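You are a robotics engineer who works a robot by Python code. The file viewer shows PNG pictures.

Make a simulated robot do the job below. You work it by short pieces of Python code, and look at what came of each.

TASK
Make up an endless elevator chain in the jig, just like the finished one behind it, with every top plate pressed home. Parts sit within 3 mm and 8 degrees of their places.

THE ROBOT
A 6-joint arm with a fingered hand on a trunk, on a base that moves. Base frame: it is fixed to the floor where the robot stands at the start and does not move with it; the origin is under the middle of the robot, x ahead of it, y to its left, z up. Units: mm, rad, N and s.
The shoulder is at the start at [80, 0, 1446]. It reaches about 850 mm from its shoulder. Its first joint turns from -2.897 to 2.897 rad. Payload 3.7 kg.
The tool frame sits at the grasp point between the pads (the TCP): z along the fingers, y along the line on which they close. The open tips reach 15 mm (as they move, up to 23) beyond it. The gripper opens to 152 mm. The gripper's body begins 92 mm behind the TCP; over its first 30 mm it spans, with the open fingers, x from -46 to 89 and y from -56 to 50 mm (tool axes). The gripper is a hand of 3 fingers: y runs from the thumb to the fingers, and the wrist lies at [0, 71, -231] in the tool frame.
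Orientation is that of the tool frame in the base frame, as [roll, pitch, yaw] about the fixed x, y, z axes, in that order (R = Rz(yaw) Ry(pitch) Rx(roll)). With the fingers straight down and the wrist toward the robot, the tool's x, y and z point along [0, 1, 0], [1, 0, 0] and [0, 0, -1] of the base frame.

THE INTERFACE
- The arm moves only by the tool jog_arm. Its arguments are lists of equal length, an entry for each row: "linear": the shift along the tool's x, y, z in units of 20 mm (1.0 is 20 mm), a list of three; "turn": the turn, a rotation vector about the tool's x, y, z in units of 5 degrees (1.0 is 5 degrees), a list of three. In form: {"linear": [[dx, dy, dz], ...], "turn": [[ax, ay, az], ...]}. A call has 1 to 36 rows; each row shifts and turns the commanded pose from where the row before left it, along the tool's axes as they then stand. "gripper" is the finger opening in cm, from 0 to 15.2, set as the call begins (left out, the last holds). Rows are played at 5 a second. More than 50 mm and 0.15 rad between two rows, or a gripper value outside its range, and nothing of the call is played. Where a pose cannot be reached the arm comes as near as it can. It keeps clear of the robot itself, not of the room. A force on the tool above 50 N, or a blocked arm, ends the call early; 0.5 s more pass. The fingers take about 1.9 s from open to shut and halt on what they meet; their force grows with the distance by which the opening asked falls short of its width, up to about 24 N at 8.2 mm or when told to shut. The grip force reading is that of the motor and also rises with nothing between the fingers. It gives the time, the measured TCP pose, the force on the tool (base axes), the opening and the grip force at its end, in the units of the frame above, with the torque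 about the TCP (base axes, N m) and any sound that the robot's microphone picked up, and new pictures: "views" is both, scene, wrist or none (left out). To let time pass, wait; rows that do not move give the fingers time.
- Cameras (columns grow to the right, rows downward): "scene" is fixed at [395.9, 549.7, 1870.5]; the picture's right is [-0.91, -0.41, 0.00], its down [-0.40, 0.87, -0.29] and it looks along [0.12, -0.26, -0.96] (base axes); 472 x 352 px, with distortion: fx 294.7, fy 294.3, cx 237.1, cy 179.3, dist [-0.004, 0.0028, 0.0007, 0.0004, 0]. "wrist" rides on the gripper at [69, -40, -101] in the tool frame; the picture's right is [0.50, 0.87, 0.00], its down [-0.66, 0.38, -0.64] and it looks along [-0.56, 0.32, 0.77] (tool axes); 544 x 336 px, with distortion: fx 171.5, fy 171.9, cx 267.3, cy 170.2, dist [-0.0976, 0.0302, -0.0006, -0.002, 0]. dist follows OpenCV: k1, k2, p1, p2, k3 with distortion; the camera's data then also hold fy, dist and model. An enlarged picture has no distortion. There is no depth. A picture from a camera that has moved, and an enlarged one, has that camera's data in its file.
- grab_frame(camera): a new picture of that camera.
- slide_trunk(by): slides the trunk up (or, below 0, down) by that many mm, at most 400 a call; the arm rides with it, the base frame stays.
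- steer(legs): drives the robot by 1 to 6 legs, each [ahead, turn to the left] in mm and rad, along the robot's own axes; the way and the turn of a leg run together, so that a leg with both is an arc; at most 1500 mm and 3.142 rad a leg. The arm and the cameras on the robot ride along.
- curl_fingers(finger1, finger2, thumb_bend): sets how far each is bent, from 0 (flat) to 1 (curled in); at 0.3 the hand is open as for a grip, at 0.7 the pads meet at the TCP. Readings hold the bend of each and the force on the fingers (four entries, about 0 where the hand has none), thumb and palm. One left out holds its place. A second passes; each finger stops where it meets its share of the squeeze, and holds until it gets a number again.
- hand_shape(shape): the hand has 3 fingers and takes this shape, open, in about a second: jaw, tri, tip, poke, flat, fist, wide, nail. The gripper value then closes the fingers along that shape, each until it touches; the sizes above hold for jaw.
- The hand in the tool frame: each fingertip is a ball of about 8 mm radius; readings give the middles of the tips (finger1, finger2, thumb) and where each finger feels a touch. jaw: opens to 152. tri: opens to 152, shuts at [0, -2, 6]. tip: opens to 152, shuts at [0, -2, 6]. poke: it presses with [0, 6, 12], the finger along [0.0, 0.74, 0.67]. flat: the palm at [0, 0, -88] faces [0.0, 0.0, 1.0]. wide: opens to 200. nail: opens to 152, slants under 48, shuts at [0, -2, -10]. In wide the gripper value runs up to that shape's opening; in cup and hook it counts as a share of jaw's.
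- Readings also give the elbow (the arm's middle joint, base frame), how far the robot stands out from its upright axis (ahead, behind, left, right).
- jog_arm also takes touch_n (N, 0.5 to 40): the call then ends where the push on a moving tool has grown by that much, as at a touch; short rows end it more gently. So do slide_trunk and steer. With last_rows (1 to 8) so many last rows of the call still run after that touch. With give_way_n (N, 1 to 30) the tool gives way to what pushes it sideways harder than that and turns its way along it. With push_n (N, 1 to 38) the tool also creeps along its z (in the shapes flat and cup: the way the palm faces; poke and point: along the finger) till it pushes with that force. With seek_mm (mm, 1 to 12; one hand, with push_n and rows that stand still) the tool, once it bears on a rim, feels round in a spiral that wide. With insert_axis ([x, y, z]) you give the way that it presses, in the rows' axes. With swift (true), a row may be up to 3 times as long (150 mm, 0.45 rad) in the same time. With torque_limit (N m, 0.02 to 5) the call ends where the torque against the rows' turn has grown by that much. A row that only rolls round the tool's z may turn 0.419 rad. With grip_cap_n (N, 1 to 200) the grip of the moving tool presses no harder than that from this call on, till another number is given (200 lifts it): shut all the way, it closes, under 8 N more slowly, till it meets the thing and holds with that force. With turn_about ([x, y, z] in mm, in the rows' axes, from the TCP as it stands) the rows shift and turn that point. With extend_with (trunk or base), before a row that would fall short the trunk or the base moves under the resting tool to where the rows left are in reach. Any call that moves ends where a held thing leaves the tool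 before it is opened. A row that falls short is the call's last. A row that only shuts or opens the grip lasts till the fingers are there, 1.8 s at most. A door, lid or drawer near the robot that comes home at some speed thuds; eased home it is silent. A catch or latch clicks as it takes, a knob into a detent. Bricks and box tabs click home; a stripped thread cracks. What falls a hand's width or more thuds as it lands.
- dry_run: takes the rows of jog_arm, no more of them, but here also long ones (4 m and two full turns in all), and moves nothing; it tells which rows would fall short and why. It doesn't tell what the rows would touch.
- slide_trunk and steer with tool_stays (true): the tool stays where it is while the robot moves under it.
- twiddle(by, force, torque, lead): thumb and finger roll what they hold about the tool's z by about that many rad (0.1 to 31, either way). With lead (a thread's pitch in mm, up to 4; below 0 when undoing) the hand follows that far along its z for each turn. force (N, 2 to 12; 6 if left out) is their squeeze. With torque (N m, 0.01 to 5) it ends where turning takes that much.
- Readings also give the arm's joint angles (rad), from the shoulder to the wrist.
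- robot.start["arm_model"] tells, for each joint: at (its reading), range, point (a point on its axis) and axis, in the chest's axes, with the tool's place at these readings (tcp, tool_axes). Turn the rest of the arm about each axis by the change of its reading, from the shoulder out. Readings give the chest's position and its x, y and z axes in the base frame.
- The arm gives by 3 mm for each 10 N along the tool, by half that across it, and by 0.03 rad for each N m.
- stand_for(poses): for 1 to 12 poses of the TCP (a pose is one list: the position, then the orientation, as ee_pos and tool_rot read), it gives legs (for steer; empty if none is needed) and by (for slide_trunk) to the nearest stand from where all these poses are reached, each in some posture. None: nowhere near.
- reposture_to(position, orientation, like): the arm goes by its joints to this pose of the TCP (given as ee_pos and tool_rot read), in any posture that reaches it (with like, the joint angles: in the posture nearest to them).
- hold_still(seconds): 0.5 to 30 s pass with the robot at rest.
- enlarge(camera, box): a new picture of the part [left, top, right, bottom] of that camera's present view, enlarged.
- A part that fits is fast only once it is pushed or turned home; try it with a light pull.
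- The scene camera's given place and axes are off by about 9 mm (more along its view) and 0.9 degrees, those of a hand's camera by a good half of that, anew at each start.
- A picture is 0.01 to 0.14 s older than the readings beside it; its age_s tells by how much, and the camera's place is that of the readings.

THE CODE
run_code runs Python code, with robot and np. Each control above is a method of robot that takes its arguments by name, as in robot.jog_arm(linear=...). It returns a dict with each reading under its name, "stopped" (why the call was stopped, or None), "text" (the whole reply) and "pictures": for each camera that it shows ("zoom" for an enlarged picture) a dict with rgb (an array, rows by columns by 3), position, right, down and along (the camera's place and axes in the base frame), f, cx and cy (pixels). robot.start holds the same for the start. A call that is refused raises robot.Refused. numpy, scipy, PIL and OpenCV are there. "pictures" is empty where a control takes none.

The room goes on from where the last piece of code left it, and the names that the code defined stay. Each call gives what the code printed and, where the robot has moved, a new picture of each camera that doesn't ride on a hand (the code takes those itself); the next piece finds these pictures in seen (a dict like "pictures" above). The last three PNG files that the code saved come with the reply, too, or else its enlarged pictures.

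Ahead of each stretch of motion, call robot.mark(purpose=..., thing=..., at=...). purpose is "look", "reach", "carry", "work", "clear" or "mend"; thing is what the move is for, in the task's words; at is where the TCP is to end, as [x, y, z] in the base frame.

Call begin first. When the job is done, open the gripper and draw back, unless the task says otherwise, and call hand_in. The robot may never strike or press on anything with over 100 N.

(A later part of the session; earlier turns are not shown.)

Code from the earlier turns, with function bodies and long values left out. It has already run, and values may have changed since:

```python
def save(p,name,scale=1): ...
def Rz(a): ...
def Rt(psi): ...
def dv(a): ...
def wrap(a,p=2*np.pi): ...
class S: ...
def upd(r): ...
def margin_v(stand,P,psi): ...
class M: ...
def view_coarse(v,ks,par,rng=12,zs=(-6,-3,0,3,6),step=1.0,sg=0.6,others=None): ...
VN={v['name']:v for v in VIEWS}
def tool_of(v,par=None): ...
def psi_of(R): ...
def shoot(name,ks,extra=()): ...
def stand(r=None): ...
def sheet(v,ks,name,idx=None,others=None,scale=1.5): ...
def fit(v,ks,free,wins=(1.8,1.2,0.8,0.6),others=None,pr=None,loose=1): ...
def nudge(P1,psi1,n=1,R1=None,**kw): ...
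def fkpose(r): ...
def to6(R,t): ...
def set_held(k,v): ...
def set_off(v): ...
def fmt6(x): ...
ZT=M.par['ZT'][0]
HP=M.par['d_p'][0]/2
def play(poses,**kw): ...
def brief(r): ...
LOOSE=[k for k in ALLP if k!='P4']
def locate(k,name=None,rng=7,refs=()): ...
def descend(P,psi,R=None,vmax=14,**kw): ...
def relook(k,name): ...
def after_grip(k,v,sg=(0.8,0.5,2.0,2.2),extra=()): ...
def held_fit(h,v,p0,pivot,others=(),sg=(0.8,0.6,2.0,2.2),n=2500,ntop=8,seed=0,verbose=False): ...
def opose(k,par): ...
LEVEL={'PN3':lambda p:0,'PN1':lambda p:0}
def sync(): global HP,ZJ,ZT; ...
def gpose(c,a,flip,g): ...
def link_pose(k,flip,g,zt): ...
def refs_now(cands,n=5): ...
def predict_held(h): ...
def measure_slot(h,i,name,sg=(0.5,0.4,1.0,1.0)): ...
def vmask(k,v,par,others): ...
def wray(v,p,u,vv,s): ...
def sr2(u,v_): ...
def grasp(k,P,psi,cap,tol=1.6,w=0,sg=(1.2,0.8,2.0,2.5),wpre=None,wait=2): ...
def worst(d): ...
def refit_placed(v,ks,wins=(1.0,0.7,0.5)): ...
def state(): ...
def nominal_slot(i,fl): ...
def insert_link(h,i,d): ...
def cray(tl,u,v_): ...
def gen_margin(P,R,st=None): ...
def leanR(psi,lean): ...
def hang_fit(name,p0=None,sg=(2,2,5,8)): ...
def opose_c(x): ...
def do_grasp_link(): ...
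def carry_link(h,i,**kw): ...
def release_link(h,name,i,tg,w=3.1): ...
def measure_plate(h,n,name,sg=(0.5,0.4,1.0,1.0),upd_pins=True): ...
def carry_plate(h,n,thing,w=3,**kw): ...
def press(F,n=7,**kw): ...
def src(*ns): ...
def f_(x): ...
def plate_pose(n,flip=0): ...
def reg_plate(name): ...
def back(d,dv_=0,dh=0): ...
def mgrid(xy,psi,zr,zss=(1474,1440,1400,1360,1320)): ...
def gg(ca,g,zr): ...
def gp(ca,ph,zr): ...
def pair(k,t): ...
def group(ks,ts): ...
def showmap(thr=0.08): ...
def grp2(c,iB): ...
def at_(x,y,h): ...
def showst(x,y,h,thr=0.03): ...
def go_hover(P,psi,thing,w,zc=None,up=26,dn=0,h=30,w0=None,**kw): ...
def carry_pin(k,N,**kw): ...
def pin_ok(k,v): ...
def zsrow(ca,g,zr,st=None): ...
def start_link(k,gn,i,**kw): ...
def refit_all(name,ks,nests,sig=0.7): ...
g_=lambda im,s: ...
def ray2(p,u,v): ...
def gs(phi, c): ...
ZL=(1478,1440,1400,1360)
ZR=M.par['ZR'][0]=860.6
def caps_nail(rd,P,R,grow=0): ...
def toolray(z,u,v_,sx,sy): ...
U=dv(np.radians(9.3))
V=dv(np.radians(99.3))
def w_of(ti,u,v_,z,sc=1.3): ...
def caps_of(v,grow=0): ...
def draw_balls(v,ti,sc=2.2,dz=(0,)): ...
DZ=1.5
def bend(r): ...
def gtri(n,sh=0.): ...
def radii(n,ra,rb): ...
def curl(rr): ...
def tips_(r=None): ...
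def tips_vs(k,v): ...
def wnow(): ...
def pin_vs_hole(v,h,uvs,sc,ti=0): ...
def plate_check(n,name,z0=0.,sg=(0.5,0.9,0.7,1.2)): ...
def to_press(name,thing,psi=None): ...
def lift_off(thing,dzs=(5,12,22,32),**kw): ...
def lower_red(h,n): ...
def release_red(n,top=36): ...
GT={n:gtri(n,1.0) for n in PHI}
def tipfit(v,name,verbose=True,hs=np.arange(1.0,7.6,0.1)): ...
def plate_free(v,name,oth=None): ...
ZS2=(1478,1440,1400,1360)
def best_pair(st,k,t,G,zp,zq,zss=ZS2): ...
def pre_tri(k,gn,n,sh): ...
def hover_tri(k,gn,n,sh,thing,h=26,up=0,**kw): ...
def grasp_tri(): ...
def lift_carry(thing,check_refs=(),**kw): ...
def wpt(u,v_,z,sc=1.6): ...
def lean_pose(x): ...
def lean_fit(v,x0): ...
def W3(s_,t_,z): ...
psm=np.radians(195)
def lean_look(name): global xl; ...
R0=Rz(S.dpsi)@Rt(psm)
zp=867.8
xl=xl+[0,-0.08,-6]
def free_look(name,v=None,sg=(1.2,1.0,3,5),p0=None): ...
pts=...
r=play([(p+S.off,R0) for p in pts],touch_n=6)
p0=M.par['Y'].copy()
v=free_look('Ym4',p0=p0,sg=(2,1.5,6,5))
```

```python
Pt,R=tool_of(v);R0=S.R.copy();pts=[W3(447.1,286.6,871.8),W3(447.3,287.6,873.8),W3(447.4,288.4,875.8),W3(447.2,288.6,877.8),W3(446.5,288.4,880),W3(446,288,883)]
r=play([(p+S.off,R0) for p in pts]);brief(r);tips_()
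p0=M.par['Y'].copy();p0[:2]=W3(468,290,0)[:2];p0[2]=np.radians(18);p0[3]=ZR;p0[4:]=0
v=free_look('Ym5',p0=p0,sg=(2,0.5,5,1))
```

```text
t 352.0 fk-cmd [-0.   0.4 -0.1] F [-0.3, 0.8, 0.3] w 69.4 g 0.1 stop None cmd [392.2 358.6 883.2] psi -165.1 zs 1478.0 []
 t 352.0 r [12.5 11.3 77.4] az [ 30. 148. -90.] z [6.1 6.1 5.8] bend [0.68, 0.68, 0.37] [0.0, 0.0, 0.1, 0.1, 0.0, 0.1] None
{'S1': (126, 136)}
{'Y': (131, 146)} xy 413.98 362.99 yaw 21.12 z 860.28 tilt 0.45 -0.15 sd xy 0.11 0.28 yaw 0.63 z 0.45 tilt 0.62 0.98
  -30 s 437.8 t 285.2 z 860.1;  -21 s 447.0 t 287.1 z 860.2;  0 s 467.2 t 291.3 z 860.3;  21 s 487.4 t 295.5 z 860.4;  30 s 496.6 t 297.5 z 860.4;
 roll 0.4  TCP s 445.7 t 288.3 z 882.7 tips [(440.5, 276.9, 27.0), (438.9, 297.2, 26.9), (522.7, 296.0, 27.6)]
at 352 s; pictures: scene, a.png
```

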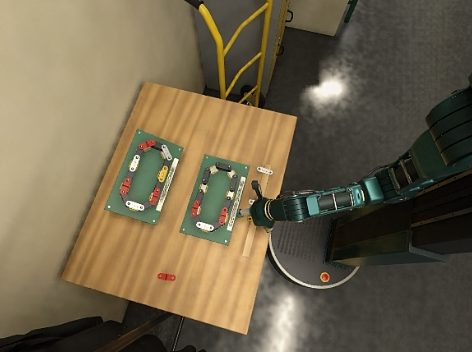

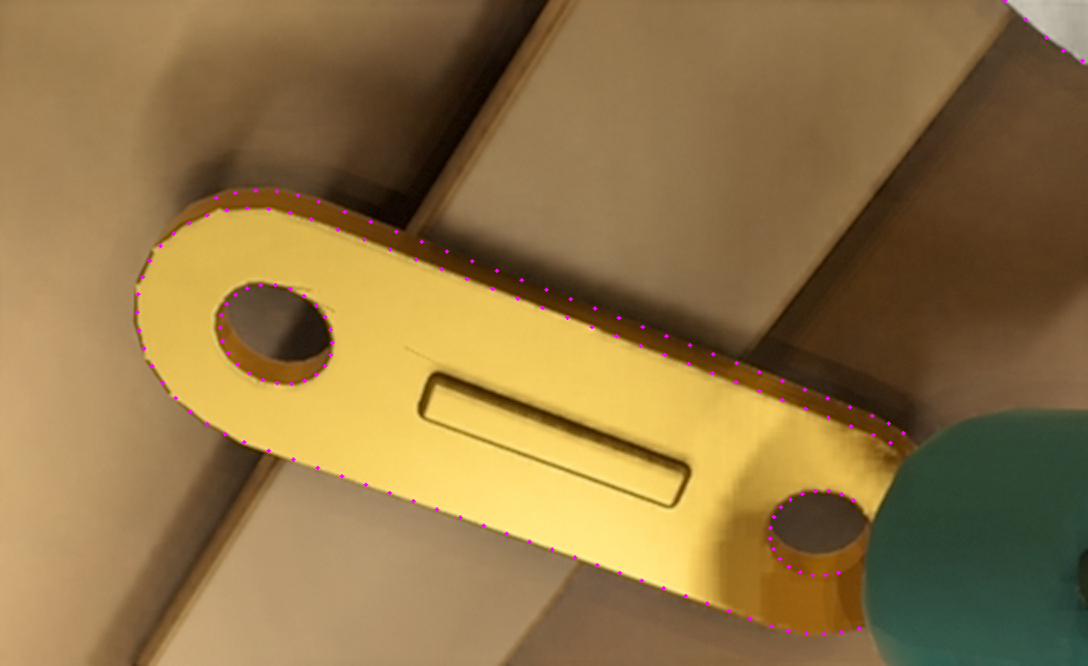

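```python
M.par['Y']=M.par['Y'][:3].copy();sync();ZF=6.6
P,psi=pre_tri('Y','tt',5,0.);robot.mark(purpose='mend',thing='yellow top plate',at=(P+S.off).tolist())
print(margin_v(stand(),np.array([P,P+[0,0,30]]),np.array([psi,psi]))[0])
r=curl([22.5,22.5,62.5]);r=nudge(P+S.off+[0,0,14],psi+S.dpsi,n=3);brief(r);tips_()
v,g=locate('Y','Yb',rng=3,refs=['S1'])
P,psi=link_pose('Y',S.job[3],gtri('tt',0),ZR+ZF)
r=descend(P,psi,vmax=8);brief(r);tips_();v,Pt,R,q=relook('Y','Yg');print(q,(P-Pt).round(2),np.degrees(wrap(psi-psi_of(R))).round(2));t=tips_vs('Y',v);sheet(v,v['oth'],'a.png',[0],scale=2)
```

```text
('Y', 'tt', 5, 0, 0.0) 0.13 201.11515408178175
[0.14903367 0.12413625]
t 353.2 fk-cmd [-0.1  0.4 -0.1] F [-0.2, 0.0, -0.3] w 63.0 g 0.2 stop None cmd [392.2 358.6 883.2] psi -165.1 zs 1478.0 []
 r [22.1 23.1 64.2] z [5.6 6.4 5.9] bend [0.63, 0.63, 0.42] [0.1, 0.1, 0.1, 0.0, 0.0, 0.1] None
t 354.1 fk-cmd [-0.7  0.8 -0.1] F [1.2, -0.3, -0.8] w 63.2 g 0.0 stop None cmd [393.7 357.7 881.7] psi -158.9 zs 1478.0 []
 t 354.1 r [22.9 24.  64.2] az [ 29. 149. -90.] z [6.4 6.6 5.9] bend [0.62, 0.62, 0.42] [0.0, 0.1, 0.0, 0.1, 0.0, 0.1] None
Yb {'Y': (163, 169), 'S1': (127, 136)} moved [0.2 0. ] 0.0 view [-0.4 -0.9 -0.2 -2.3  0.7  1.5] off [-0.7  1.6  0.2] -0.18
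t 355.1 fk-cmd [ 0.9  1.2 -0.3] F [0.1, -0.4, -0.2] w 63.2 g 0.2 stop None cmd [394.2 357.2 867.4] psi -159.1 zs 1478.0 []
 t 355.1 r [22.9 24.  64.2] az [ 29. 149. -90.] z [6.4 6.6 5.9] bend [0.62, 0.62, 0.42] [0.0, 0.1, 0.1, 0.0, 0.0, 0.0] None
{'Y': (163, 169)} [-0.85 -0.17  0.84] 0.02
 tips in plate frame (z from mid-plane) [[-30.9, -20.1, -0.5], [-32.2, 20.5, -0.7], [44.4, -0.1, 0.1]] gaps [5.2 6.1 6.4]
at 355 s; pictures: scene, a.png
```

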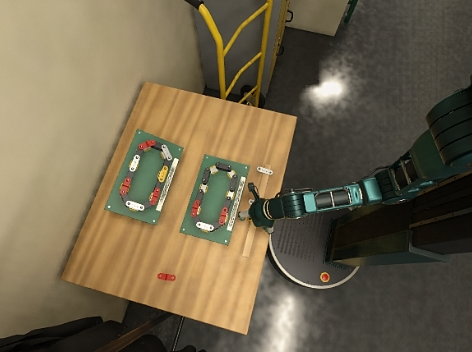

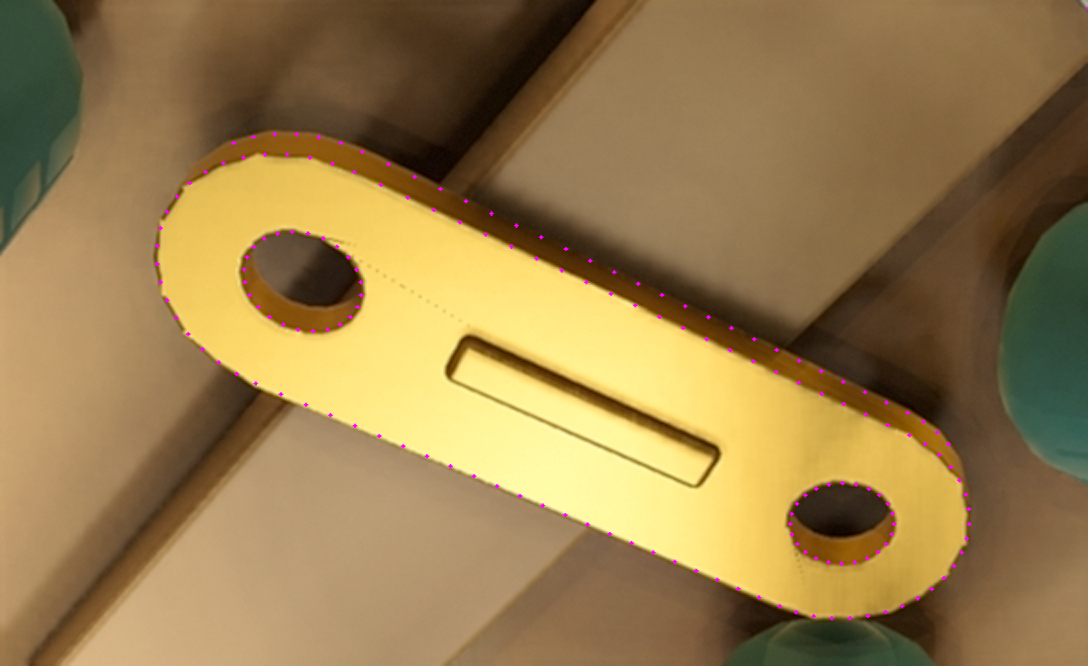

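```python
k='Y';h='Yh';r=curl(radii('tt',12.5,52.0))
if min(np.array(S.last['finger forces'])[[0,1,4]])<1.8: r=upd(robot.hold_still(seconds=0.5));tips_()
v2=after_grip(k,v,(1.5,0.6,2,2));print(S.ht.round(1));t=tips_vs(h,v2);S.held=h
def held_look(h,name,v0,sg=(1.0,0.7,1.5,2.5)):
    predict_held(h);v=shoot(name,[h]);M.par['v_'+v['name']]=M.par['v_'+v0['name']].copy();Pt,R=set_off(v);p0=to6(R@S.hR,Pt+R@S.ht)
    q,sd=held_fit(h,v,p0,Pt+R@[0,0,5],[],sg);set_held(h,v);print(q,S.ht.round(1),fmt6(M.par[h]));tips_vs(h,v);sheet(v,[h],'c.png',[0],scale=1.8)
    return q[h][0]>0.75*q[h][1] and np.degrees(np.hypot(*M.par[h][4:]))<6 and min(np.array(S.last['finger forces'])[[0,1,4]])>1.2
if min(np.array(S.last['finger forces'])[[0,1,4]])>1.2:
    robot.mark(purpose='carry',thing='yellow top plate',at=[527,343,904]);P0=S.P.copy()
    r=play([(P0+[0,0,z],S.R.copy()) for z in(1,2.5,4)]);brief(r);tips_();print(held_look(h,'Yl1',v2))
```

```text
t 356.4 fk-cmd [-0.6 -0.   0.3] F [0.4, -1.1, 2.6] w 49.9 g 3.6 stop None cmd [394.2 357.2 867.4] psi -159.1 zs 1478.1 []
 r [17.8 18.1 54.8] z [8.2 8.  6.4] bend [0.65, 0.64, 0.46] [3.9, 2.9, 0.0, 0.0, 0.4, 0.0] [[12.6, 7.5, 11.7], [-11.5, 8.7, 11.2], [-0.6, -47.2, 5.6]]
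 t 356.9 r [17.8 17.5 53.3] az [ 31. 150. -90.] z [8.2 8.4 6.4] bend [0.65, 0.64, 0.46] [4.5, 4.9, 0.0, 0.0, 1.0, 0.1] [[10.1, 7.2, 12.1], [-10.5, 9.0, 12.0], [-1.0, -46.6, 6.1]]
 gripped {'Yh': (142, 161)} xy -1.78 -1.50 yaw -0.15 z -0.24 tilt 0.65 -4.20 sd xy 0.22 0.31 yaw 0.60 z 0.51 tilt 0.46 0.87
[  0.6 -17.6   6. ]
 tips in plate frame (z from mid-plane) [[-26.6, -14.8, -0.4], [-26.3, 15.7, -0.1], [35.7, 0.9, -2.8]] gaps [-1.4 -0.6 -2.2]
at 357 s; pictures: scene, 1464_zoom.png
```

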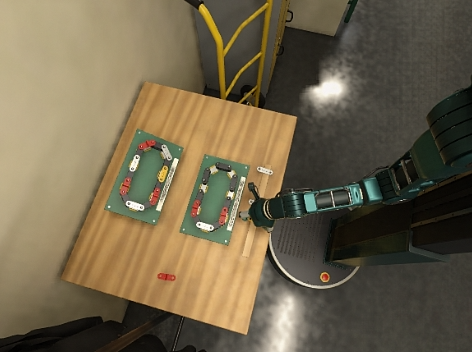

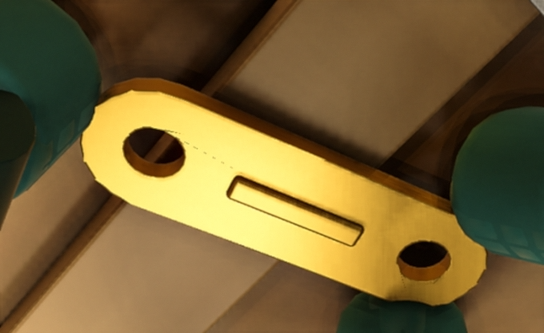

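```python
robot.mark(purpose='mend',thing='yellow top plate',at=(S.P+[0,0,1.5]).tolist())
r=upd(robot.curl_fingers(thumb_bend=float(bend(61))));brief(r);tips_()
r=nudge(S.P+[0,0,1.6],psi_of(S.R),R1=S.R.copy());brief(r);tips_()
def plate_look(h,name,p0=None,sg=(1.2,0.7,2,3)):
    if p0 is not None: M.par[h]=p0.copy()
    v=shoot(name,[h,'S1']);nv='v_'+v['name'];M.par[nv][:3]-=view_coarse(v,['S1'],M.par,3,(-1,0,1),sg=0.4);fit(v,['S1'],[nv],wins=(1.2,0.8,0.6));Pt,R=set_off(v);p0=M.par[h].copy()
    q,sd=held_fit(h,v,p0,opose(h,M.par)[1],[],sg,n=3000);set_held(h,v);print(q,S.ht.round(1),fmt6(M.par[h]),'s %.1f'%(M.par[h][:2]@U));tips_vs(h,v);sheet(v,[h],'c.png',[0],scale=1.8);return v
p0=M.par[h].copy();p0[4:]*=0.3;p0[3]=ZR;v=plate_look(h,'Yc2',p0)
```

```text
t 358.1 fk-cmd [-1.  -0.1 -0.4] F [-0.5, 0.0, 1.6] w 56.3 g 1.1 stop None cmd [394.2 357.2 867.4] psi -159.1 zs 1478.0 []
 t 358.1 r [16.1 14.  61.9] az [ 31. 148. -90.] z [5.8 7.5 6.7] bend [0.66, 0.67, 0.43] [0.0, 1.8, 0.0, 0.0, 0.2, 0.1] [None, [-9.9, 7.2, 16.6], None]
t 358.9 fk-cmd [-1.3 -0.6 -0.8] F [0.4, -0.2, 0.2] w 57.3 g 0.6 stop None cmd [394.2 357.2 869. ] psi -159.1 zs 1478.0 []
 t 358.9 r [12.2  9.8 63.7] az [ 31. 151. -90.] z [6.2 5.8 6.9] bend [0.68, 0.69, 0.42] [0.5, 0.4, 0.1, 0.1, 0.4, 0.0] [[5.6, 0.2, 6.3], [-5.3, -0.4, 5.7], [-1.7, -58.0, 5.8]]
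{'Yh': (80, 134)} [  0.1 -20.8   6.7] xy 414.84 362.76 yaw 25.85 z 862.02 tilt 0.54 -3.67 s 468.0
 tips in plate frame (z from mid-plane) [[-27.7, -8.1, 2.1], [-24.6, 10.6, 2.7], [42.8, -3.3, -2.7]] gaps [-6.7 -6.   5. ]
at 359 s; pictures: scene, c.png
```

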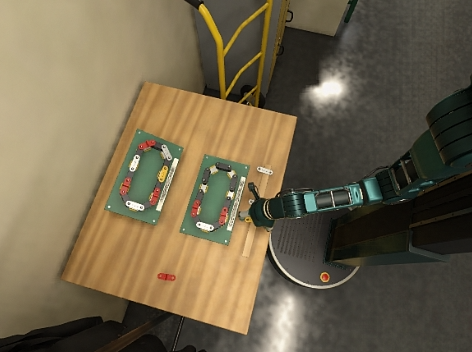

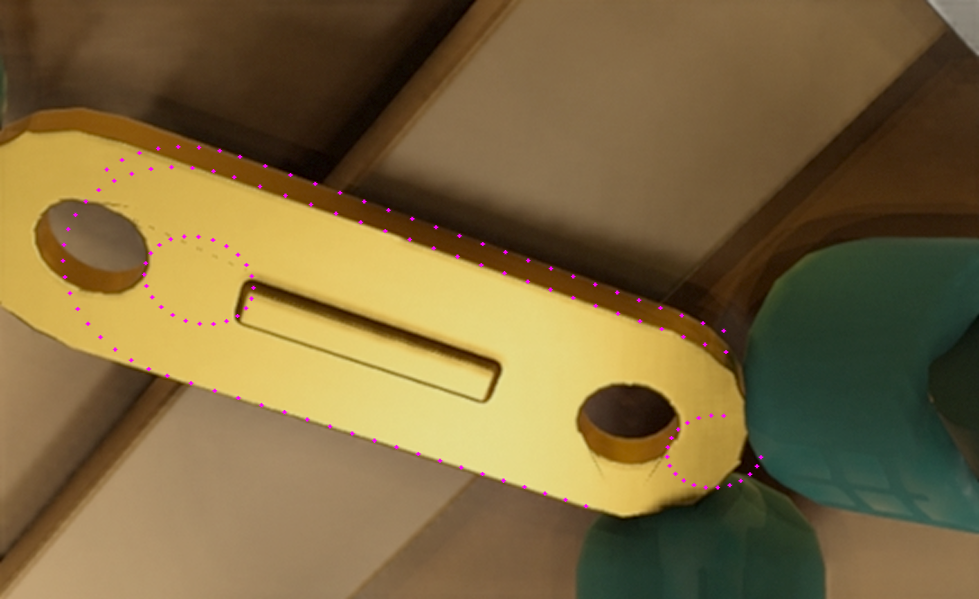

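```python
p0=M.par[h].copy();p0[:2]+=6.5*dv(p0[2]);p0[4:]=0;p0[3]=ZR;v=plate_look(h,'Yc3',p0,(1.5,0.7,3,2));save(robot.grab_frame(camera='wrist')['pictures']['wrist'],'b.png',2.5)
```

```text
{'Yh': (141, 152)} [ -0.9 -28.1   6.7] xy 421.34 366.36 yaw 28.13 z 862.03 tilt -0.59 -1.08 s 475.0
 tips in plate frame (z from mid-plane) [[-35.5, -7.0, 0.9], [-31.7, 11.5, 1.6], [35.2, -5.1, -0.5]] gaps [-0.9 -1.3 -1.9]
at 359 s; pictures: c.png, b.png
```

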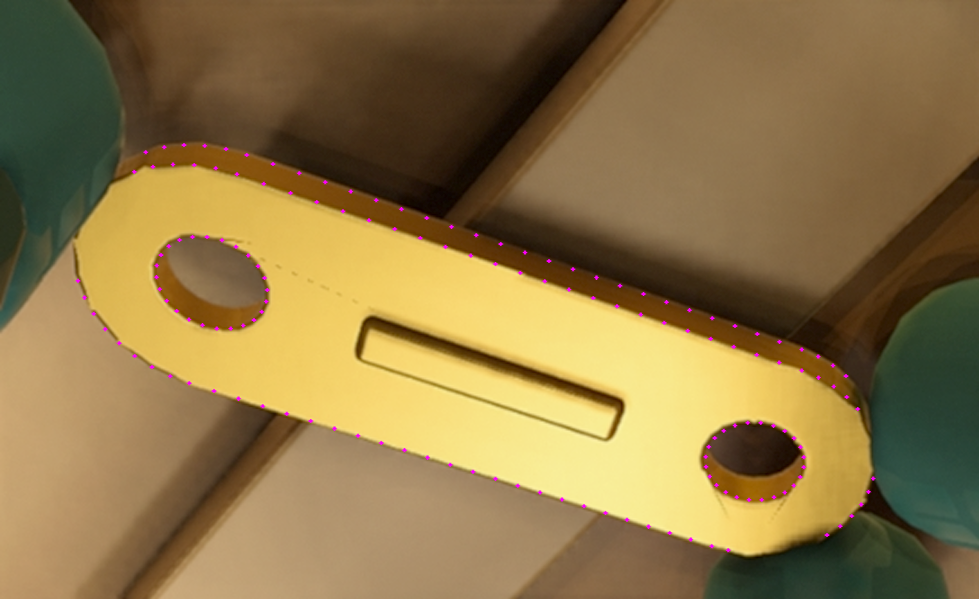

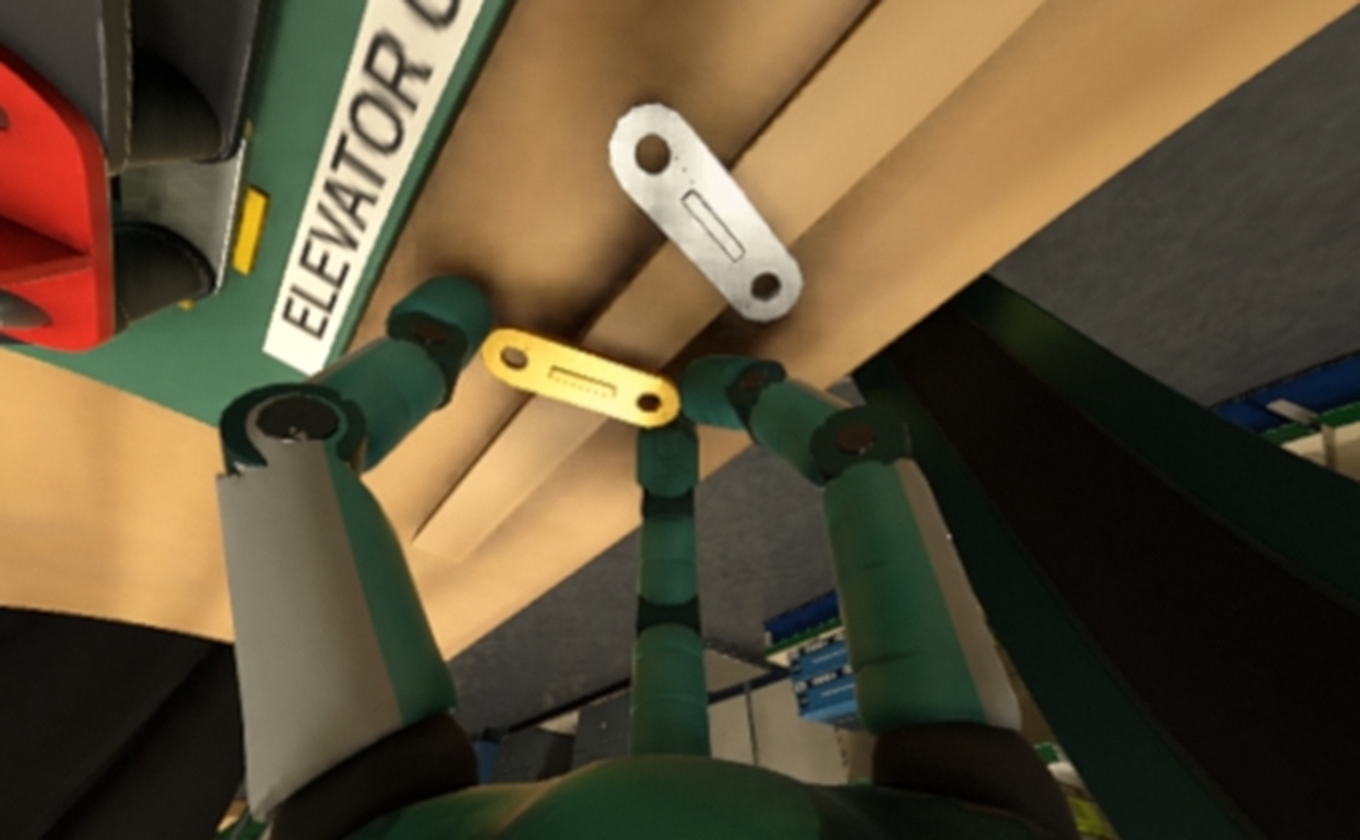

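```python
r=robot.grab_frame(camera='wrist');save(r['pictures']['wrist'],'b.png',2)
r=robot.grab_frame(camera='scene');save(r['pictures']['scene'],'a.png',2)
print(S.P,np.degrees(psi_of(S.R)),S.off,np.degrees(S.dpsi),stand(),M.par['Yh'],M.par['Y']);tips_();print(S.last['joint angles'])
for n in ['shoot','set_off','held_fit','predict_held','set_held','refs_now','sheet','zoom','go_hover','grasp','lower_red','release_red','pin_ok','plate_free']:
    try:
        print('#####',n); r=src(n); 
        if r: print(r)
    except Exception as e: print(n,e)
```

```text
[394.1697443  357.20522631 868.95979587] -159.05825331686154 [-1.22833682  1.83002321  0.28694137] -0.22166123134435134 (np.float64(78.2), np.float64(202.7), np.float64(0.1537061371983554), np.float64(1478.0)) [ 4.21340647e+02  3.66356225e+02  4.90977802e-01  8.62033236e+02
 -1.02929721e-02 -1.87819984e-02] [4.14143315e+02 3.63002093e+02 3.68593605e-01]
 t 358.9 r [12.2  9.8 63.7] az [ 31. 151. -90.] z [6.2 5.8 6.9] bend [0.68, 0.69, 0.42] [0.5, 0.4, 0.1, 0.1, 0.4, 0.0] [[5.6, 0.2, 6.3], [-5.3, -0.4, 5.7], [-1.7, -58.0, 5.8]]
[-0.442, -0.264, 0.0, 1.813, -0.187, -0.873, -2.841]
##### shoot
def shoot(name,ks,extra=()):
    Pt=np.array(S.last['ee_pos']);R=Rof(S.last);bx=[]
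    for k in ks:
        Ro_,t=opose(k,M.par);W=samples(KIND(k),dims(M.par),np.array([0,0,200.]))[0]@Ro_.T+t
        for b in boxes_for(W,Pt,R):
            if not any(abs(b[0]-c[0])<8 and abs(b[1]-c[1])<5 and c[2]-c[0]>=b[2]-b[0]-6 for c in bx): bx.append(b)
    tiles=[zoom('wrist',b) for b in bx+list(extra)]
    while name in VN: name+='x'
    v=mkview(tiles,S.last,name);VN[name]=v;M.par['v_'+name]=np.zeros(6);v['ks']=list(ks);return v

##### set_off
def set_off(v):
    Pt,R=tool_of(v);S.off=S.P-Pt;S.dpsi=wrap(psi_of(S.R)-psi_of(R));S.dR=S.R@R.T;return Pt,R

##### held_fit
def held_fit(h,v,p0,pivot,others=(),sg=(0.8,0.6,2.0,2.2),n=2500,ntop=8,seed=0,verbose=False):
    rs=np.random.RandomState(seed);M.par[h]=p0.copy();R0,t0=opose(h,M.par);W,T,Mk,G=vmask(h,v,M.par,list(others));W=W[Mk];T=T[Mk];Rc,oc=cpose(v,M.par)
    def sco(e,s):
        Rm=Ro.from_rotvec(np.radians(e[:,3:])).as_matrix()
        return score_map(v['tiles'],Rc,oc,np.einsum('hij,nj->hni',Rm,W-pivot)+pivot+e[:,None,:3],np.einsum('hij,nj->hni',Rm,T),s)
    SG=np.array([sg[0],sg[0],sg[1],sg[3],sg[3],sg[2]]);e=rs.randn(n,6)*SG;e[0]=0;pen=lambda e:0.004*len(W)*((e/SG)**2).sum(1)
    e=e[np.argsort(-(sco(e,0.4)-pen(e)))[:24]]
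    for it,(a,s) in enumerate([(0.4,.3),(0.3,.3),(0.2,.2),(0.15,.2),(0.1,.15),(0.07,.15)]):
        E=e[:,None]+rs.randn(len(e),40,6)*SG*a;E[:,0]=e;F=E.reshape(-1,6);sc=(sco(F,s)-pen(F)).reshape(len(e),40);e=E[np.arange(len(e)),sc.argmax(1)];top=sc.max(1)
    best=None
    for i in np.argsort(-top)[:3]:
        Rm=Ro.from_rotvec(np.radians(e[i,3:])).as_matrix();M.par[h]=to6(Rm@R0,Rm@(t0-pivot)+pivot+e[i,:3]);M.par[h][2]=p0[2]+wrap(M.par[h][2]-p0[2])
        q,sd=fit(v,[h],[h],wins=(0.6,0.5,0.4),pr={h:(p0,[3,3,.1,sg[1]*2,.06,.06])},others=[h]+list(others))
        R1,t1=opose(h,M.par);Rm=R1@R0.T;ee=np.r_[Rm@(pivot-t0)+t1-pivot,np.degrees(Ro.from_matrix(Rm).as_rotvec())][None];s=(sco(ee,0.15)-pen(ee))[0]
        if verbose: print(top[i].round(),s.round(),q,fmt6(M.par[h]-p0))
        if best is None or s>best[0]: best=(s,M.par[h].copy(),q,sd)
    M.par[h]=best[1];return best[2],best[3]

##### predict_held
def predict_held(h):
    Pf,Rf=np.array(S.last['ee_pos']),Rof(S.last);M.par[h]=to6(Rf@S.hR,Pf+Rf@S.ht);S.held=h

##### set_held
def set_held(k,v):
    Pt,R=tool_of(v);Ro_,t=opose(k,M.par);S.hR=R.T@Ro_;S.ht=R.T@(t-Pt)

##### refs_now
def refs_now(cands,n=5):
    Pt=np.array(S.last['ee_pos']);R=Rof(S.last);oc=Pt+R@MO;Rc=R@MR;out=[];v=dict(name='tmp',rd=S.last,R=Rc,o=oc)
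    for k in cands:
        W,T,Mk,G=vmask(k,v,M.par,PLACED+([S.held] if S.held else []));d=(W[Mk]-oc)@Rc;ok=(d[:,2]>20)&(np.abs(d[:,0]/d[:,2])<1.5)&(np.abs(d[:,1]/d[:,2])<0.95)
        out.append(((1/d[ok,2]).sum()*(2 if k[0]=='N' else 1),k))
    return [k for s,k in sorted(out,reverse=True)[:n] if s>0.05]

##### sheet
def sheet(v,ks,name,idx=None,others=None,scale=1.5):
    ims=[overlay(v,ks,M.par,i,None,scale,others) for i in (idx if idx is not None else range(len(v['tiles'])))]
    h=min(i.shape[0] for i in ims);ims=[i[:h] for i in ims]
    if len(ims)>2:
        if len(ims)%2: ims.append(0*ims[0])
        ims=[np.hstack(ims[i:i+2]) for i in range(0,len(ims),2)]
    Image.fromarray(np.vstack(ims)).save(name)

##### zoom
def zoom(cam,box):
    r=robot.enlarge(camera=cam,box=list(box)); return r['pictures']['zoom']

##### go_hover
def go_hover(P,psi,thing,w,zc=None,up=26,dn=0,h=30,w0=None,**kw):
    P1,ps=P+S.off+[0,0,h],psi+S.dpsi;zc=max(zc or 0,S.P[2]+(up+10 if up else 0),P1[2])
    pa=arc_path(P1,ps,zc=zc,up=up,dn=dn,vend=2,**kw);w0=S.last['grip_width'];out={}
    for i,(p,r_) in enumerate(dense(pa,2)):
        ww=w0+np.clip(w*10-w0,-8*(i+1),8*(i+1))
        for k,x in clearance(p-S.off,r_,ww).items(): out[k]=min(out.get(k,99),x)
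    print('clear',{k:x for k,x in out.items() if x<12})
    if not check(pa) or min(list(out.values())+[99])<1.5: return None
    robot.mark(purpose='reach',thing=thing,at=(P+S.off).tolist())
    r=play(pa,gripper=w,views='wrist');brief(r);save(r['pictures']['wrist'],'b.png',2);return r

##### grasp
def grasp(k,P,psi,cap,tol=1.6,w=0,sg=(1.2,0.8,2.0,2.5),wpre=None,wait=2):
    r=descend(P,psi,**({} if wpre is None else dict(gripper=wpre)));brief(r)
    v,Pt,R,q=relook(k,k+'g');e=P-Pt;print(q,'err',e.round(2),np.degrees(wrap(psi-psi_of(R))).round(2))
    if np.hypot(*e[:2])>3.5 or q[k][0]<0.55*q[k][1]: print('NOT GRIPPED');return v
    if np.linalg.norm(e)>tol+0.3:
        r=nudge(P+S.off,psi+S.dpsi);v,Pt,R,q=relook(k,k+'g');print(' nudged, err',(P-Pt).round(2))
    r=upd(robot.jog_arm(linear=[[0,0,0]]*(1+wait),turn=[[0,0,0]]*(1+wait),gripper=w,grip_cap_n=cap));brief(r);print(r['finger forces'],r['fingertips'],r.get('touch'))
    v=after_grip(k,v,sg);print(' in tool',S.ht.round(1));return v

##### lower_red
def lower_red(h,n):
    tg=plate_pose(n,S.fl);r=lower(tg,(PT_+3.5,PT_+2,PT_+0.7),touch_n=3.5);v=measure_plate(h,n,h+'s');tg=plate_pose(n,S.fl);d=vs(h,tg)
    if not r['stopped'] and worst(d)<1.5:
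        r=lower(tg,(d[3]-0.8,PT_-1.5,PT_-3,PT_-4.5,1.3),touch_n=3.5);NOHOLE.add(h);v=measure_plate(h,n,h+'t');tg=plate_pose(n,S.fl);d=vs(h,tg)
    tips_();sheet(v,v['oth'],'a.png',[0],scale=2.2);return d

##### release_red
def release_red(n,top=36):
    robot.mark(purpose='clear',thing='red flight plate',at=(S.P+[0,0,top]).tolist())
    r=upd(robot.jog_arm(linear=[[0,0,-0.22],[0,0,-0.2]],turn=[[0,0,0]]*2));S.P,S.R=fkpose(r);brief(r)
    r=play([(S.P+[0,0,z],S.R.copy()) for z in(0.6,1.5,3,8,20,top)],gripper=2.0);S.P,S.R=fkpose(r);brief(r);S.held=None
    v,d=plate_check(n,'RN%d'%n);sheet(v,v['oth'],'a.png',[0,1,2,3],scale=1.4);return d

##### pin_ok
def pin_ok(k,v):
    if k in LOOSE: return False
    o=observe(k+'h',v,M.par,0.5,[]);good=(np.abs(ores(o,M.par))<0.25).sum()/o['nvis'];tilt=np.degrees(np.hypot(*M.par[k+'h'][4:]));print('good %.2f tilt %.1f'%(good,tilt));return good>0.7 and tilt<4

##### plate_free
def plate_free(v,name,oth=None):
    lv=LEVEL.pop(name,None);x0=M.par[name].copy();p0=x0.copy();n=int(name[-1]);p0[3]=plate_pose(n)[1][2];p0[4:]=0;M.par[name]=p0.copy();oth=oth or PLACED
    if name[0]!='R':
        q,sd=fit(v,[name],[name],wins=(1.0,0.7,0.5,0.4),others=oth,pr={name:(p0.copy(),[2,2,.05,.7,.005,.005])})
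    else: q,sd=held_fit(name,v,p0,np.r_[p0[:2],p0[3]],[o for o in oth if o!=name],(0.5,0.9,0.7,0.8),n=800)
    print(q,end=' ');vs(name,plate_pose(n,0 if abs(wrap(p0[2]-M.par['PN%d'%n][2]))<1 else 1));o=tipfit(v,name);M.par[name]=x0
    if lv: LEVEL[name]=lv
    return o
at 359 s; pictures: b.png, a.png
```

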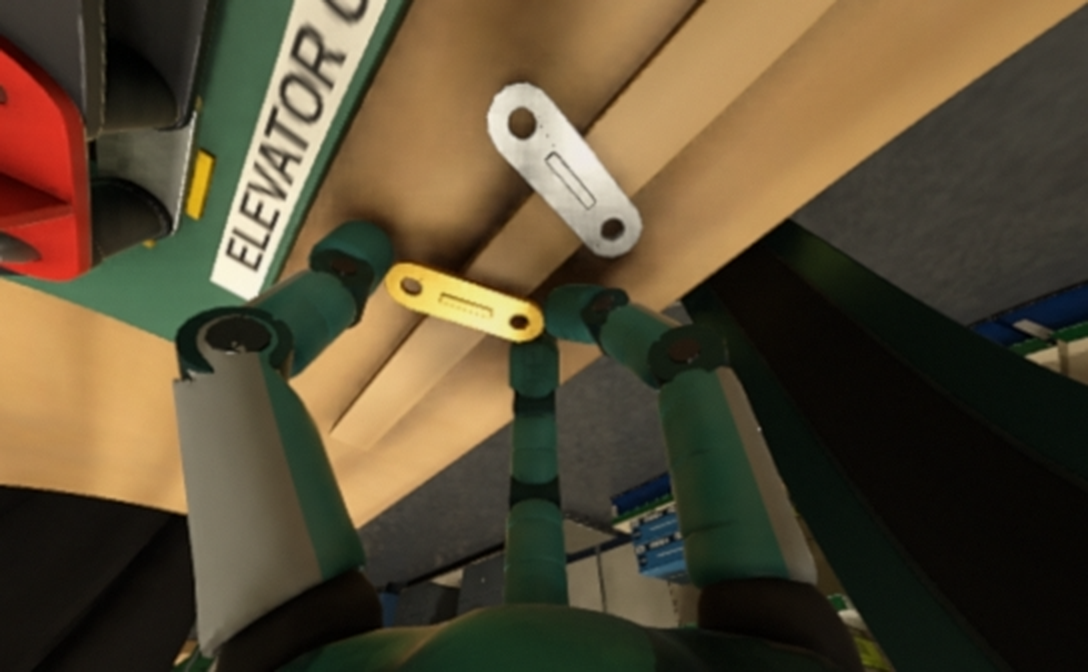

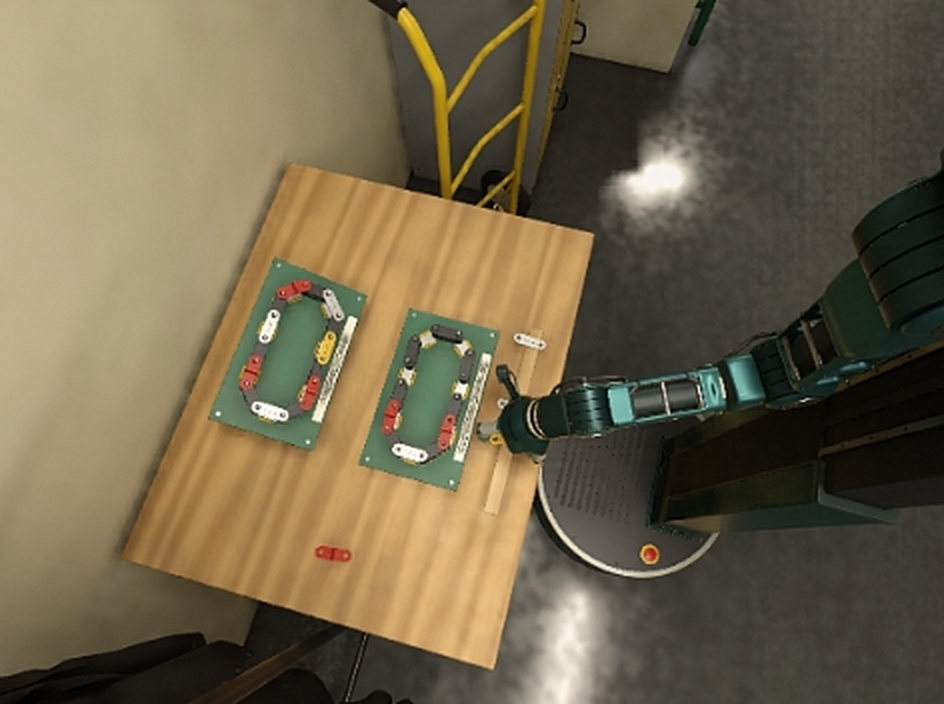

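```python
am=robot.start['arm_model'];print(am if len(str(am))<2500 else str(am)[:2500])
print(ZL,ZS2,S.band)
y=M.par['Yh'];st=stand()
for gn in GT:
    for f in (0,1):
        xy,psi=gpose(y[:2],y[2],f,gtri(gn,0))
        row=[tuple(np.round([margin_v(st[:3]+(zs,),np.r_[xy,z],psi)[0] for z in (868,895)],2).tolist()) for zs in (1478,1440,1400)]
        print('pick',gn,f,xy.round(),np.degrees(psi%(2*np.pi)).round(),np.degrees(margin_v(st,np.r_[xy,868],psi)[1]).round(),row)
for n in (5,4,2):
  x=M.par['PN%d'%n];print(n,x[:2].round(1),np.degrees(x[2]).round(1))
  for gn in GT:
    for f in (0,1):
        xy,psi=gpose(x[:2],x[2],f,gtri(gn,0))
        row=[tuple(np.round([margin_v(st[:3]+(zs,),np.r_[xy,z],psi)[0] for z in (893,925)],2).tolist()) for zs in (1478,1440,1400)]
        print('  place',n,gn,f,xy.round(),np.degrees(psi%(2*np.pi)).round(),np.degrees(margin_v(st,np.r_[xy,895],psi)[1]).round(),row)
```

```text
{'at': [0.159, 0.86725, 0.0, 0.45326, -0.11257, -2.0101, -0.17034], 'range': [[-2.86234, 2.86234], [-1.15192, 2.16421], [0.0, 0.0], [0.03491, 2.56563], [-2.86234, 2.86234], [-2.00713, 0.95993], [-3.00197, 3.00197]], 'point': [[79.9, 0.0, 98.3], [79.9, 0.0, 0.1], [157.0, -12.3, -66.2], [359.3, -44.7, -194.0], [430.9, -56.2, -248.7], [601.1, -83.5, -292.7], [556.1, -83.5, -346.4]], 'axis': [[0.0, 0.0, -1.0], [-0.1583, -0.9874, 0.0], [0.0, 0.0, 0.0], [-0.1583, -0.9874, 0.0], [0.9567, -0.1534, -0.2476], [-0.1298, -0.9855, 0.1089], [-0.6427, 0.0, -0.7661]], 'slides': [False, False, False, False, False, False, False], 'tcp': [530.4, -83.5, -523.3], 'tool_axes': [[0.0, 1.0, 0.0], [1.0, 0.0, 0.0], [0.0, 0.0, -1.0]]}
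(1478, 1440, 1400, 1360) (1478, 1440, 1400, 1360) 1
pick t1 0 [403. 357.] 328.0 -51.0 [(0.04, -0.05), (-0.08, -0.16), (-0.2, -0.28)]
pick t1 1 [440. 376.] 148.0 106.0 [(0.63, 0.55), (0.51, 0.43), (0.4, 0.32)]
pick t2 0 [403. 357.] 88.0 48.0 [(0.01, -0.08), (-0.11, -0.19), (-0.23, -0.31)]
pick t2 1 [440. 376.] 268.0 -110.0 [(0.66, 0.58), (0.55, 0.47), (0.43, 0.35)]
pick tt 0 [403. 357.] 208.0 178.0 [(-0.09, -0.09), (-0.09, -0.1), (-0.1, -0.1)]
pick tt 1 [440. 376.] 28.0 -1.0 [(-0.14, -0.26), (-0.3, -0.4), (-0.45, -0.55)]
5 [530.4 323.3] 99.2
  place 5 t1 0 [534. 303.] 39.0 22.0 [(-0.06, -0.2), (-0.22, -0.34), (-0.37, -0.47)]
  place 5 t1 1 [527. 344.] 219.0 -156.0 [(0.36, 0.32), (0.32, 0.28), (0.27, 0.24)]
  place 5 t2 0 [534. 303.] 159.0 139.0 [(0.67, 0.61), (0.6, 0.54), (0.53, 0.48)]
  place 5 t2 1 [527. 344.] 339.0 -34.0 [(0.0, -0.13), (-0.15, -0.26), (-0.29, -0.39)]
  place 5 tt 0 [534. 303.] 279.0 -83.0 [(0.36, 0.27), (0.25, 0.16), (0.14, 0.06)]
  place 5 tt 1 [527. 344.] 99.0 70.0 [(0.25, 0.15), (0.13, 0.04), (0.02, -0.07)]
4 [557.2 250.2] -35.5
  place 4 t1 0 [540. 262.] 265.0 -92.0 [(0.45, 0.35), (0.33, 0.25), (0.22, 0.14)]
  place 4 t1 1 [574. 238.] 85.0 72.0 [(0.31, 0.21), (0.19, 0.09), (0.07, -0.01)]
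  place 4 t2 0 [540. 262.] 25.0 15.0 [(-0.08, -0.22), (-0.25, -0.37), (-0.4, -0.51)]
  place 4 t2 1 [574. 238.] 205.0 -155.0 [(0.4, 0.35), (0.34, 0.31), (0.3, 0.26)]
  place 4 tt 0 [540. 262.] 145.0 129.0 [(0.81, 0.7), (0.68, 0.58), (0.55, 0.45)]
  place 4 tt 1 [574. 238.] 325.0 -33.0 [(0.1, -0.06), (-0.08, -0.2), (-0.23, -0.34)]
2 [629.3 339.2] -80.7
  place 2 t1 0 [626. 360.] 219.0 -154.0 [(0.45, 0.4), (0.39, 0.34), (0.33, 0.3)]
  place 2 t1 1 [633. 319.] 39.0 24.0 [(-0.48, -0.31), (-0.28, -0.13), (-0.09, -0.06)]
  place 2 t2 0 [626. 360.] 339.0 -33.0 [(-0.46, -0.29), (-0.26, -0.1), (-0.07, -0.03)]
  place 2 t2 1 [633. 319.] 159.0 142.0 [(0.51, 0.63), (0.62, 0.56), (0.55, 0.5)]
  place 2 tt 0 [626. 360.] 99.0 74.0 [(-0.1, 0.08), (0.11, 0.27), (0.26, 0.16)]
  place 2 tt 1 [633. 319.] 279.0 -85.0 [(0.04, 0.22), (0.26, 0.35), (0.32, 0.23)]
at 359 s; pictures: none, as the robot has not moved
```

```python
for nm,v in list(VN.items())[-45:]:
    rd=v['rd'];t=np.array(rd['fingertips'])
    try: Pt,R=tool_of(v)
    except Exception as e: continue
    T_=Pt+t@R.T+[0,0,DZ]
    print(nm.ljust(8),rd['clock'],'P',Pt.round(1),'r',np.hypot(t[:,0],t[:,1]).round(1),'z',t[:,2],'tipz-mid',(T_[:,2]-(ZR+1.35)).round(1),'F',np.array(rd['finger forces'])[[0,1,4]],np.round(rd['contact_force'],1))
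```

```text
IL4r     274.6 P [541.2 263.2 882. ] r [22.3 23.1 23.4] z [5.4 5.5 5.9] tipz-mid [16.4 16.6 14.8] F [0.1 0.  0. ] [-0.2  0.2  1.1]
S2a      277.0 P [429.8 234.9 925.1] r [25.8 26.2 25.4] z [6.1 5.6 5.9] tipz-mid [58.4 59.2 58.7] F [0.  0.  0.1] [0.5 0.  0.2]
nail0    280.3 P [428.3 235.5 897.1] r [25.5 25.2 28.5] z [-10.   -9.6  -8.1] tipz-mid [46.5 46.3 44.7] F [0.1 0.1 0.1] [0.1 0.4 0.8]
S2b      280.3 P [429.3 236.1 896.6] r [25.5 25.2 28.5] z [-10.   -9.6  -8.1] tipz-mid [46.  45.9 44.2] F [0.1 0.1 0.1] [0.1 0.4 0.8]
S2g      281.6 P [434.9 237.1 867.7] r [24.9 25.2 25.7] z [-10.6  -9.6  -9. ] tipz-mid [17.8 17.  16.3] F [0. 0. 0.] [ 0.2  0.4 -0.7]
S2t      283.4 P [435.1 237.1 857.3] r [24.9 25.2 25.4] z [-10.6  -9.6  -8.7] tipz-mid [7.3 6.6 5.5] F [0.  0.  0.2] [-0.2 -0.3  0. ]
S2tx     284.4 P [435.2 237.  857. ] r [24.9 25.2 25.3] z [-10.6  -9.6  -9.9] tipz-mid [7.  6.3 6.4] F [0.  0.  0.5] [-0.2  0.   0.5]
S2h      288.2 P [450.9 236.8 891. ] r [38.3 18.5 15.3] z [-5.1 -6.5 -6.4] tipz-mid [35.5 37.1 37. ] F [0.  0.  0.1] [-0.4 -0.5  0.8]
S2i      293.0 P [450.9 236.8 890. ] r [65.8 21.8 21.8] z [6.5 6.9 6. ] tipz-mid [22.9 22.6 23.6] F [0.  0.  0.1] [ 0.9 -0.1  0. ]
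S2gx     294.0 P [452.5 236.3 866.4] r [65.8 21.8 21.8] z [6.5 6.9 6. ] tipz-mid [-0.6 -1.   0.1] F [0.  0.1 0.1] [-0.2 -0.2  0.1]
S2c      296.7 P [452.5 236.3 866.4] r [60.4 17.  13.8] z [6.1 6.9 7.1] tipz-mid [-0.1 -0.9 -1.1] F [1.  3.3 2.1] [ 0.3 -0.2  0.8]
S2c2     297.3 P [452.5 236.4 866.4] r [58.2 16.4 16.1] z [6.3 7.  5.7] tipz-mid [-0.3 -1.   0.3] F [3.  3.6 1.3] [-0.2  0.3  0.7]
S2hl     298.8 P [452.9 235.8 886.3] r [56.4 17.5 14.4] z [5.  7.5 5.9] tipz-mid [20.7 18.3 20. ] F [3.4 2.5 2.4] [-0.4 -0.5  0.8]
S2hp     302.0 P [577.3 462.4 909.7] r [56.9 17.5 14.4] z [5.8 7.5 5.9] tipz-mid [41.6 42.6 43. ] F [3.3 2.6 2.4] [ 0.3 -0.4  0.5]
S2hs     303.4 P [578.9 463.7 903.7] r [56.9 17.5 14.9] z [5.8 7.5 7.4] tipz-mid [36.2 36.5 35.5] F [3.2 2.4 2.2] [-0.2  0.2 -0.8]
S2ht     304.7 P [577.8 463.5 904. ] r [57.4 18.2 15.8] z [5.4 7.  6.3] tipz-mid [36.  36.8 37.6] F [2.6 1.5 0.9] [ 0.3 -0.3  0.9]
S2hu     305.6 P [578.5 463.8 903.5] r [57.4 17.1 15.4] z [5.4 8.  7.4] tipz-mid [36.2 35.6 35.5] F [3.9 2.  2.8] [-0.7 -0.6  2. ]
SN7r     306.6 P [578.8 464.1 902.5] r [65.3 22.2 23.6] z [5.9 6.5 5.8] tipz-mid [34.3 36.3 36. ] F [0.  0.  0.1] [ 0.4 -0.1  0.3]
SN7q     309.7 P [559.3 461.4 910.3] r [41.6  7.5  7.3] z [5.8 8.6 8.7] tipz-mid [43.8 41.2 41.1] F [0.1 0.  0. ] [-0.8  0.1 -0.4]
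SN7qx    310.7 P [559.1 461.3 910.2] r [26.5  7.5  7.3] z [7.2 8.6 8.7] tipz-mid [42.4 41.1 41.1] F [1.3 0.  0. ] [-0.3  0.2  1.4]
SN7qxx   312.2 P [559.  461.2 913.9] r [11.7  8.8  8. ] z [5.5 8.5 6.8] tipz-mid [47.9 45.  46.7] F [0.  0.  0.1] [ 0.  -0.2 -0.3]
SN7p     314.5 P [559.8 463.  905.6] r [7.7 6.  6.1] z [5.1 6.3 7. ] tipz-mid [40.  39.  38.2] F [0.1 0.  0. ] [-3.4 -0.5 22.7]
SN7rx    316.0 P [559.5 461.5 940.2] r [18.1 18.3 18.9] z [6.2 5.8 6.2] tipz-mid [73.5 73.9 73.7] F [0.  0.  0.1] [ 0.2 -0.4  0.6]
R3a      319.7 P [474.4 575.1 903.7] r [18.1 18.3 18.9] z [6.2 5.8 6.2] tipz-mid [37.1 37.5 37. ] F [0.1 0.1 0. ] [0.8 0.5 0.5]
R3g      320.9 P [476.3 576.7 869.5] r [18.1 18.3 18.9] z [6.2 5.8 6.2] tipz-mid [2.9 3.2 2.7] F [0.  0.1 0. ] [ 0.   0.8 -0.6]
R3c      322.5 P [476.3 576.7 869.5] r [8.5 9.8 8.1] z [6.8 4.8 6.4] tipz-mid [2.3 4.2 2.6] F [8.1 7.4 9.1] [ 0.4 -0.5  0.1]
R3hp     326.4 P [510.  403.  918.2] r [7.4 9.8 8.3] z [4.7 4.8 4.8] tipz-mid [53.1 53.  53. ] F [7.8 7.6 7.8] [-0.2 -0.1 -0.8]
R3hs     327.5 P [509.6 402.7 913.4] r [6.7 9.8 8.3] z [6.1 4.8 6.1] tipz-mid [46.8 48.2 47. ] F [7.6 8.1 8. ] [-0.7  0.4 -0.8]
R3ht     329.0 P [509.5 403.3 907.8] r [7.5 9.8 8.3] z [4.7 4.8 5.6] tipz-mid [42.4 42.5 41.9] F [7.5 9.  8.9] [-0.3 -0.3 -0.4]
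RN6r     334.6 P [510.8 403.7 938.6] r [18.  19.  19.4] z [5.6 7.  6.6] tipz-mid [72.1 71.1 71.9] F [0. 0. 0.] [-0.1  0.1  0.1]
SN7o     334.6 P [510.8 403.7 938.6] r [18.  19.  19.4] z [5.6 7.  6.6] tipz-mid [72.1 71.1 71.9] F [0. 0. 0.] [-0.1  0.1  0.1]
Ya       340.4 P [394.9 345.7 894. ] r [23.2 22.5 62.8] z [6.3 6.2 6. ] tipz-mid [27.5 27.3 27.1] F [0.  0.  0.1] [ 0.1  0.  -0.4]
Yg       341.3 P [392.9 345.  869.6] r [23.2 22.5 64.3] z [6.3 6.2 5.7] tipz-mid [3.1 2.9 3.1] F [0.  0.  0.1] [ 0.  -1.3  0.3]
Yc       342.6 P [392.9 345.  869.6] r [16.2 16.3 56.7] z [6.9 7.2 6.1] tipz-mid [2.5 1.9 2.7] F [3.5 3.6 2. ] [ 0.8  0.1 -0.2]
Yhl      344.2 P [392.9 345.  888.4] r [14.4 14.  56.1] z [6.4 6.  5.6] tipz-mid [21.7 21.9 22.1] F [0. 0. 0.] [-0.7  0.  -1.3]
Ym       344.2 P [392.9 345.  888.4] r [14.4 14.  56.1] z [6.4 6.  5.6] tipz-mid [21.7 21.9 22.1] F [0. 0. 0.] [-0.7  0.  -1.3]
Ym2      346.5 P [376.5 337.7 881.1] r [11.6 11.3 77.4] z [5.8 6.1 5.8] tipz-mid [14.9 14.4 15.3] F [0. 0. 0.] [ 0.6 -0.4  0.1]
Ym3      348.6 P [385.7 346.5 868.5] r [12.4 11.3 77.4] z [7.4 6.1 5.8] tipz-mid [0.7 1.9 2.5] F [1.3 0.3 0.1] [-1.2 -0.1  2.4]
Ym4      350.4 P [394.8 354.2 870.1] r [13.4 11.3 77.4] z [6.2 6.1 5.8] tipz-mid [3.5 3.5 4.2] F [0.  0.1 0. ] [0.5 0.1 1.2]
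Ym5      352.0 P [393.3 356.5 882.7] r [12.5 11.3 77.4] z [6.1 6.1 5.8] tipz-mid [16.2 16.1 16.7] F [0. 0. 0.] [-0.3  0.8  0.3]
Yb       354.1 P [394.4 356.  881.5] r [22.9 24.  64.2] z [6.4 6.6 5.9] tipz-mid [14.7 14.5 15.1] F [0.  0.1 0. ] [ 1.2 -0.3 -0.8]
Ygx      355.1 P [395.7 355.7 866.4] r [22.9 24.  64.2] z [6.4 6.6 5.9] tipz-mid [-0.5 -0.7  0.1] F [0.  0.1 0. ] [ 0.1 -0.4 -0.2]
Ycx      356.9 P [395.7 355.7 866.4] r [17.8 17.5 53.3] z [8.2 8.4 6.4] tipz-mid [-2.3 -2.5 -0.4] F [4.5 4.9 1. ] [-1.1 -0.9  3.5]
Yc2      358.9 P [395.4 355.4 868.7] r [12.2  9.8 63.7] z [6.2 5.8 6.9] tipz-mid [2.  2.4 1.4] F [0.5 0.4 0.4] [ 0.4 -0.2  0.2]
Yc3      358.9 P [395.4 355.4 868.7] r [12.2  9.8 63.7] z [6.2 5.8 6.9] tipz-mid [2.  2.4 1.4] F [0.5 0.4 0.4] [ 0.4 -0.2  0.2]
at 359 s; pictures: none, as the robot has not moved
```

```python
robot.mark(purpose='mend',thing='yellow plate',at=S.P.tolist())
r=curl(np.array([23.,23.,66.5]));S.held=None
M.par['Y']=M.par['Yh'][:3].copy()
if 'Y' not in LOOSE: LOOSE.append('Y')
print(LEVEL.get('Y'),opose('Y',M.par)[1],M.par['S1'])
v,g=locate('Y','Yd',rng=4,refs=['S1']);print(g,M.par['Y'][:2],np.degrees(M.par['Y'][2]),'s',M.par['Y'][:2]@U);tips_vs('Y',v);sheet(v,['Y','S1'],'a.png',[0],scale=2)
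```

```text
t 360.1 fk-cmd [-0.4  0.  -0.2] F [-0.8, 0.7, -0.9] w 68.2 g 0.1 stop None cmd [394.2 357.2 869. ] psi -159.1 zs 1478.0 []
 r [22.2 22.  68.8] z [6.6 6.  5.4] bend [0.62, 0.63, 0.4] [0.0, 0.1, 0.0, 0.1, 0.0, 0.1] None
None [421.34064709 366.35622458 860.6       ] [4.32821405e+02 3.11645985e+02 9.09261517e-02]
Yd {'Y': (150, 169), 'S1': (125, 136)} moved [1.2 1.2] 0.6 view [ 0.9 -0.6 -0.7 -1.5 -1.8  1. ] off [-1.3  1.7  0.2] -0.21
0.8875739644970414 [422.56973523 367.56747956] 28.707222161222287 s 476.41566800570325
 tips in plate frame (z from mid-plane) [[-42.3, -15.8, 1.6], [-38.1, 22.7, 2.3], [38.7, -6.4, 3.0]] gaps [ 9.5 11.3  1.8]
at 360 s; pictures: scene, a.png
```

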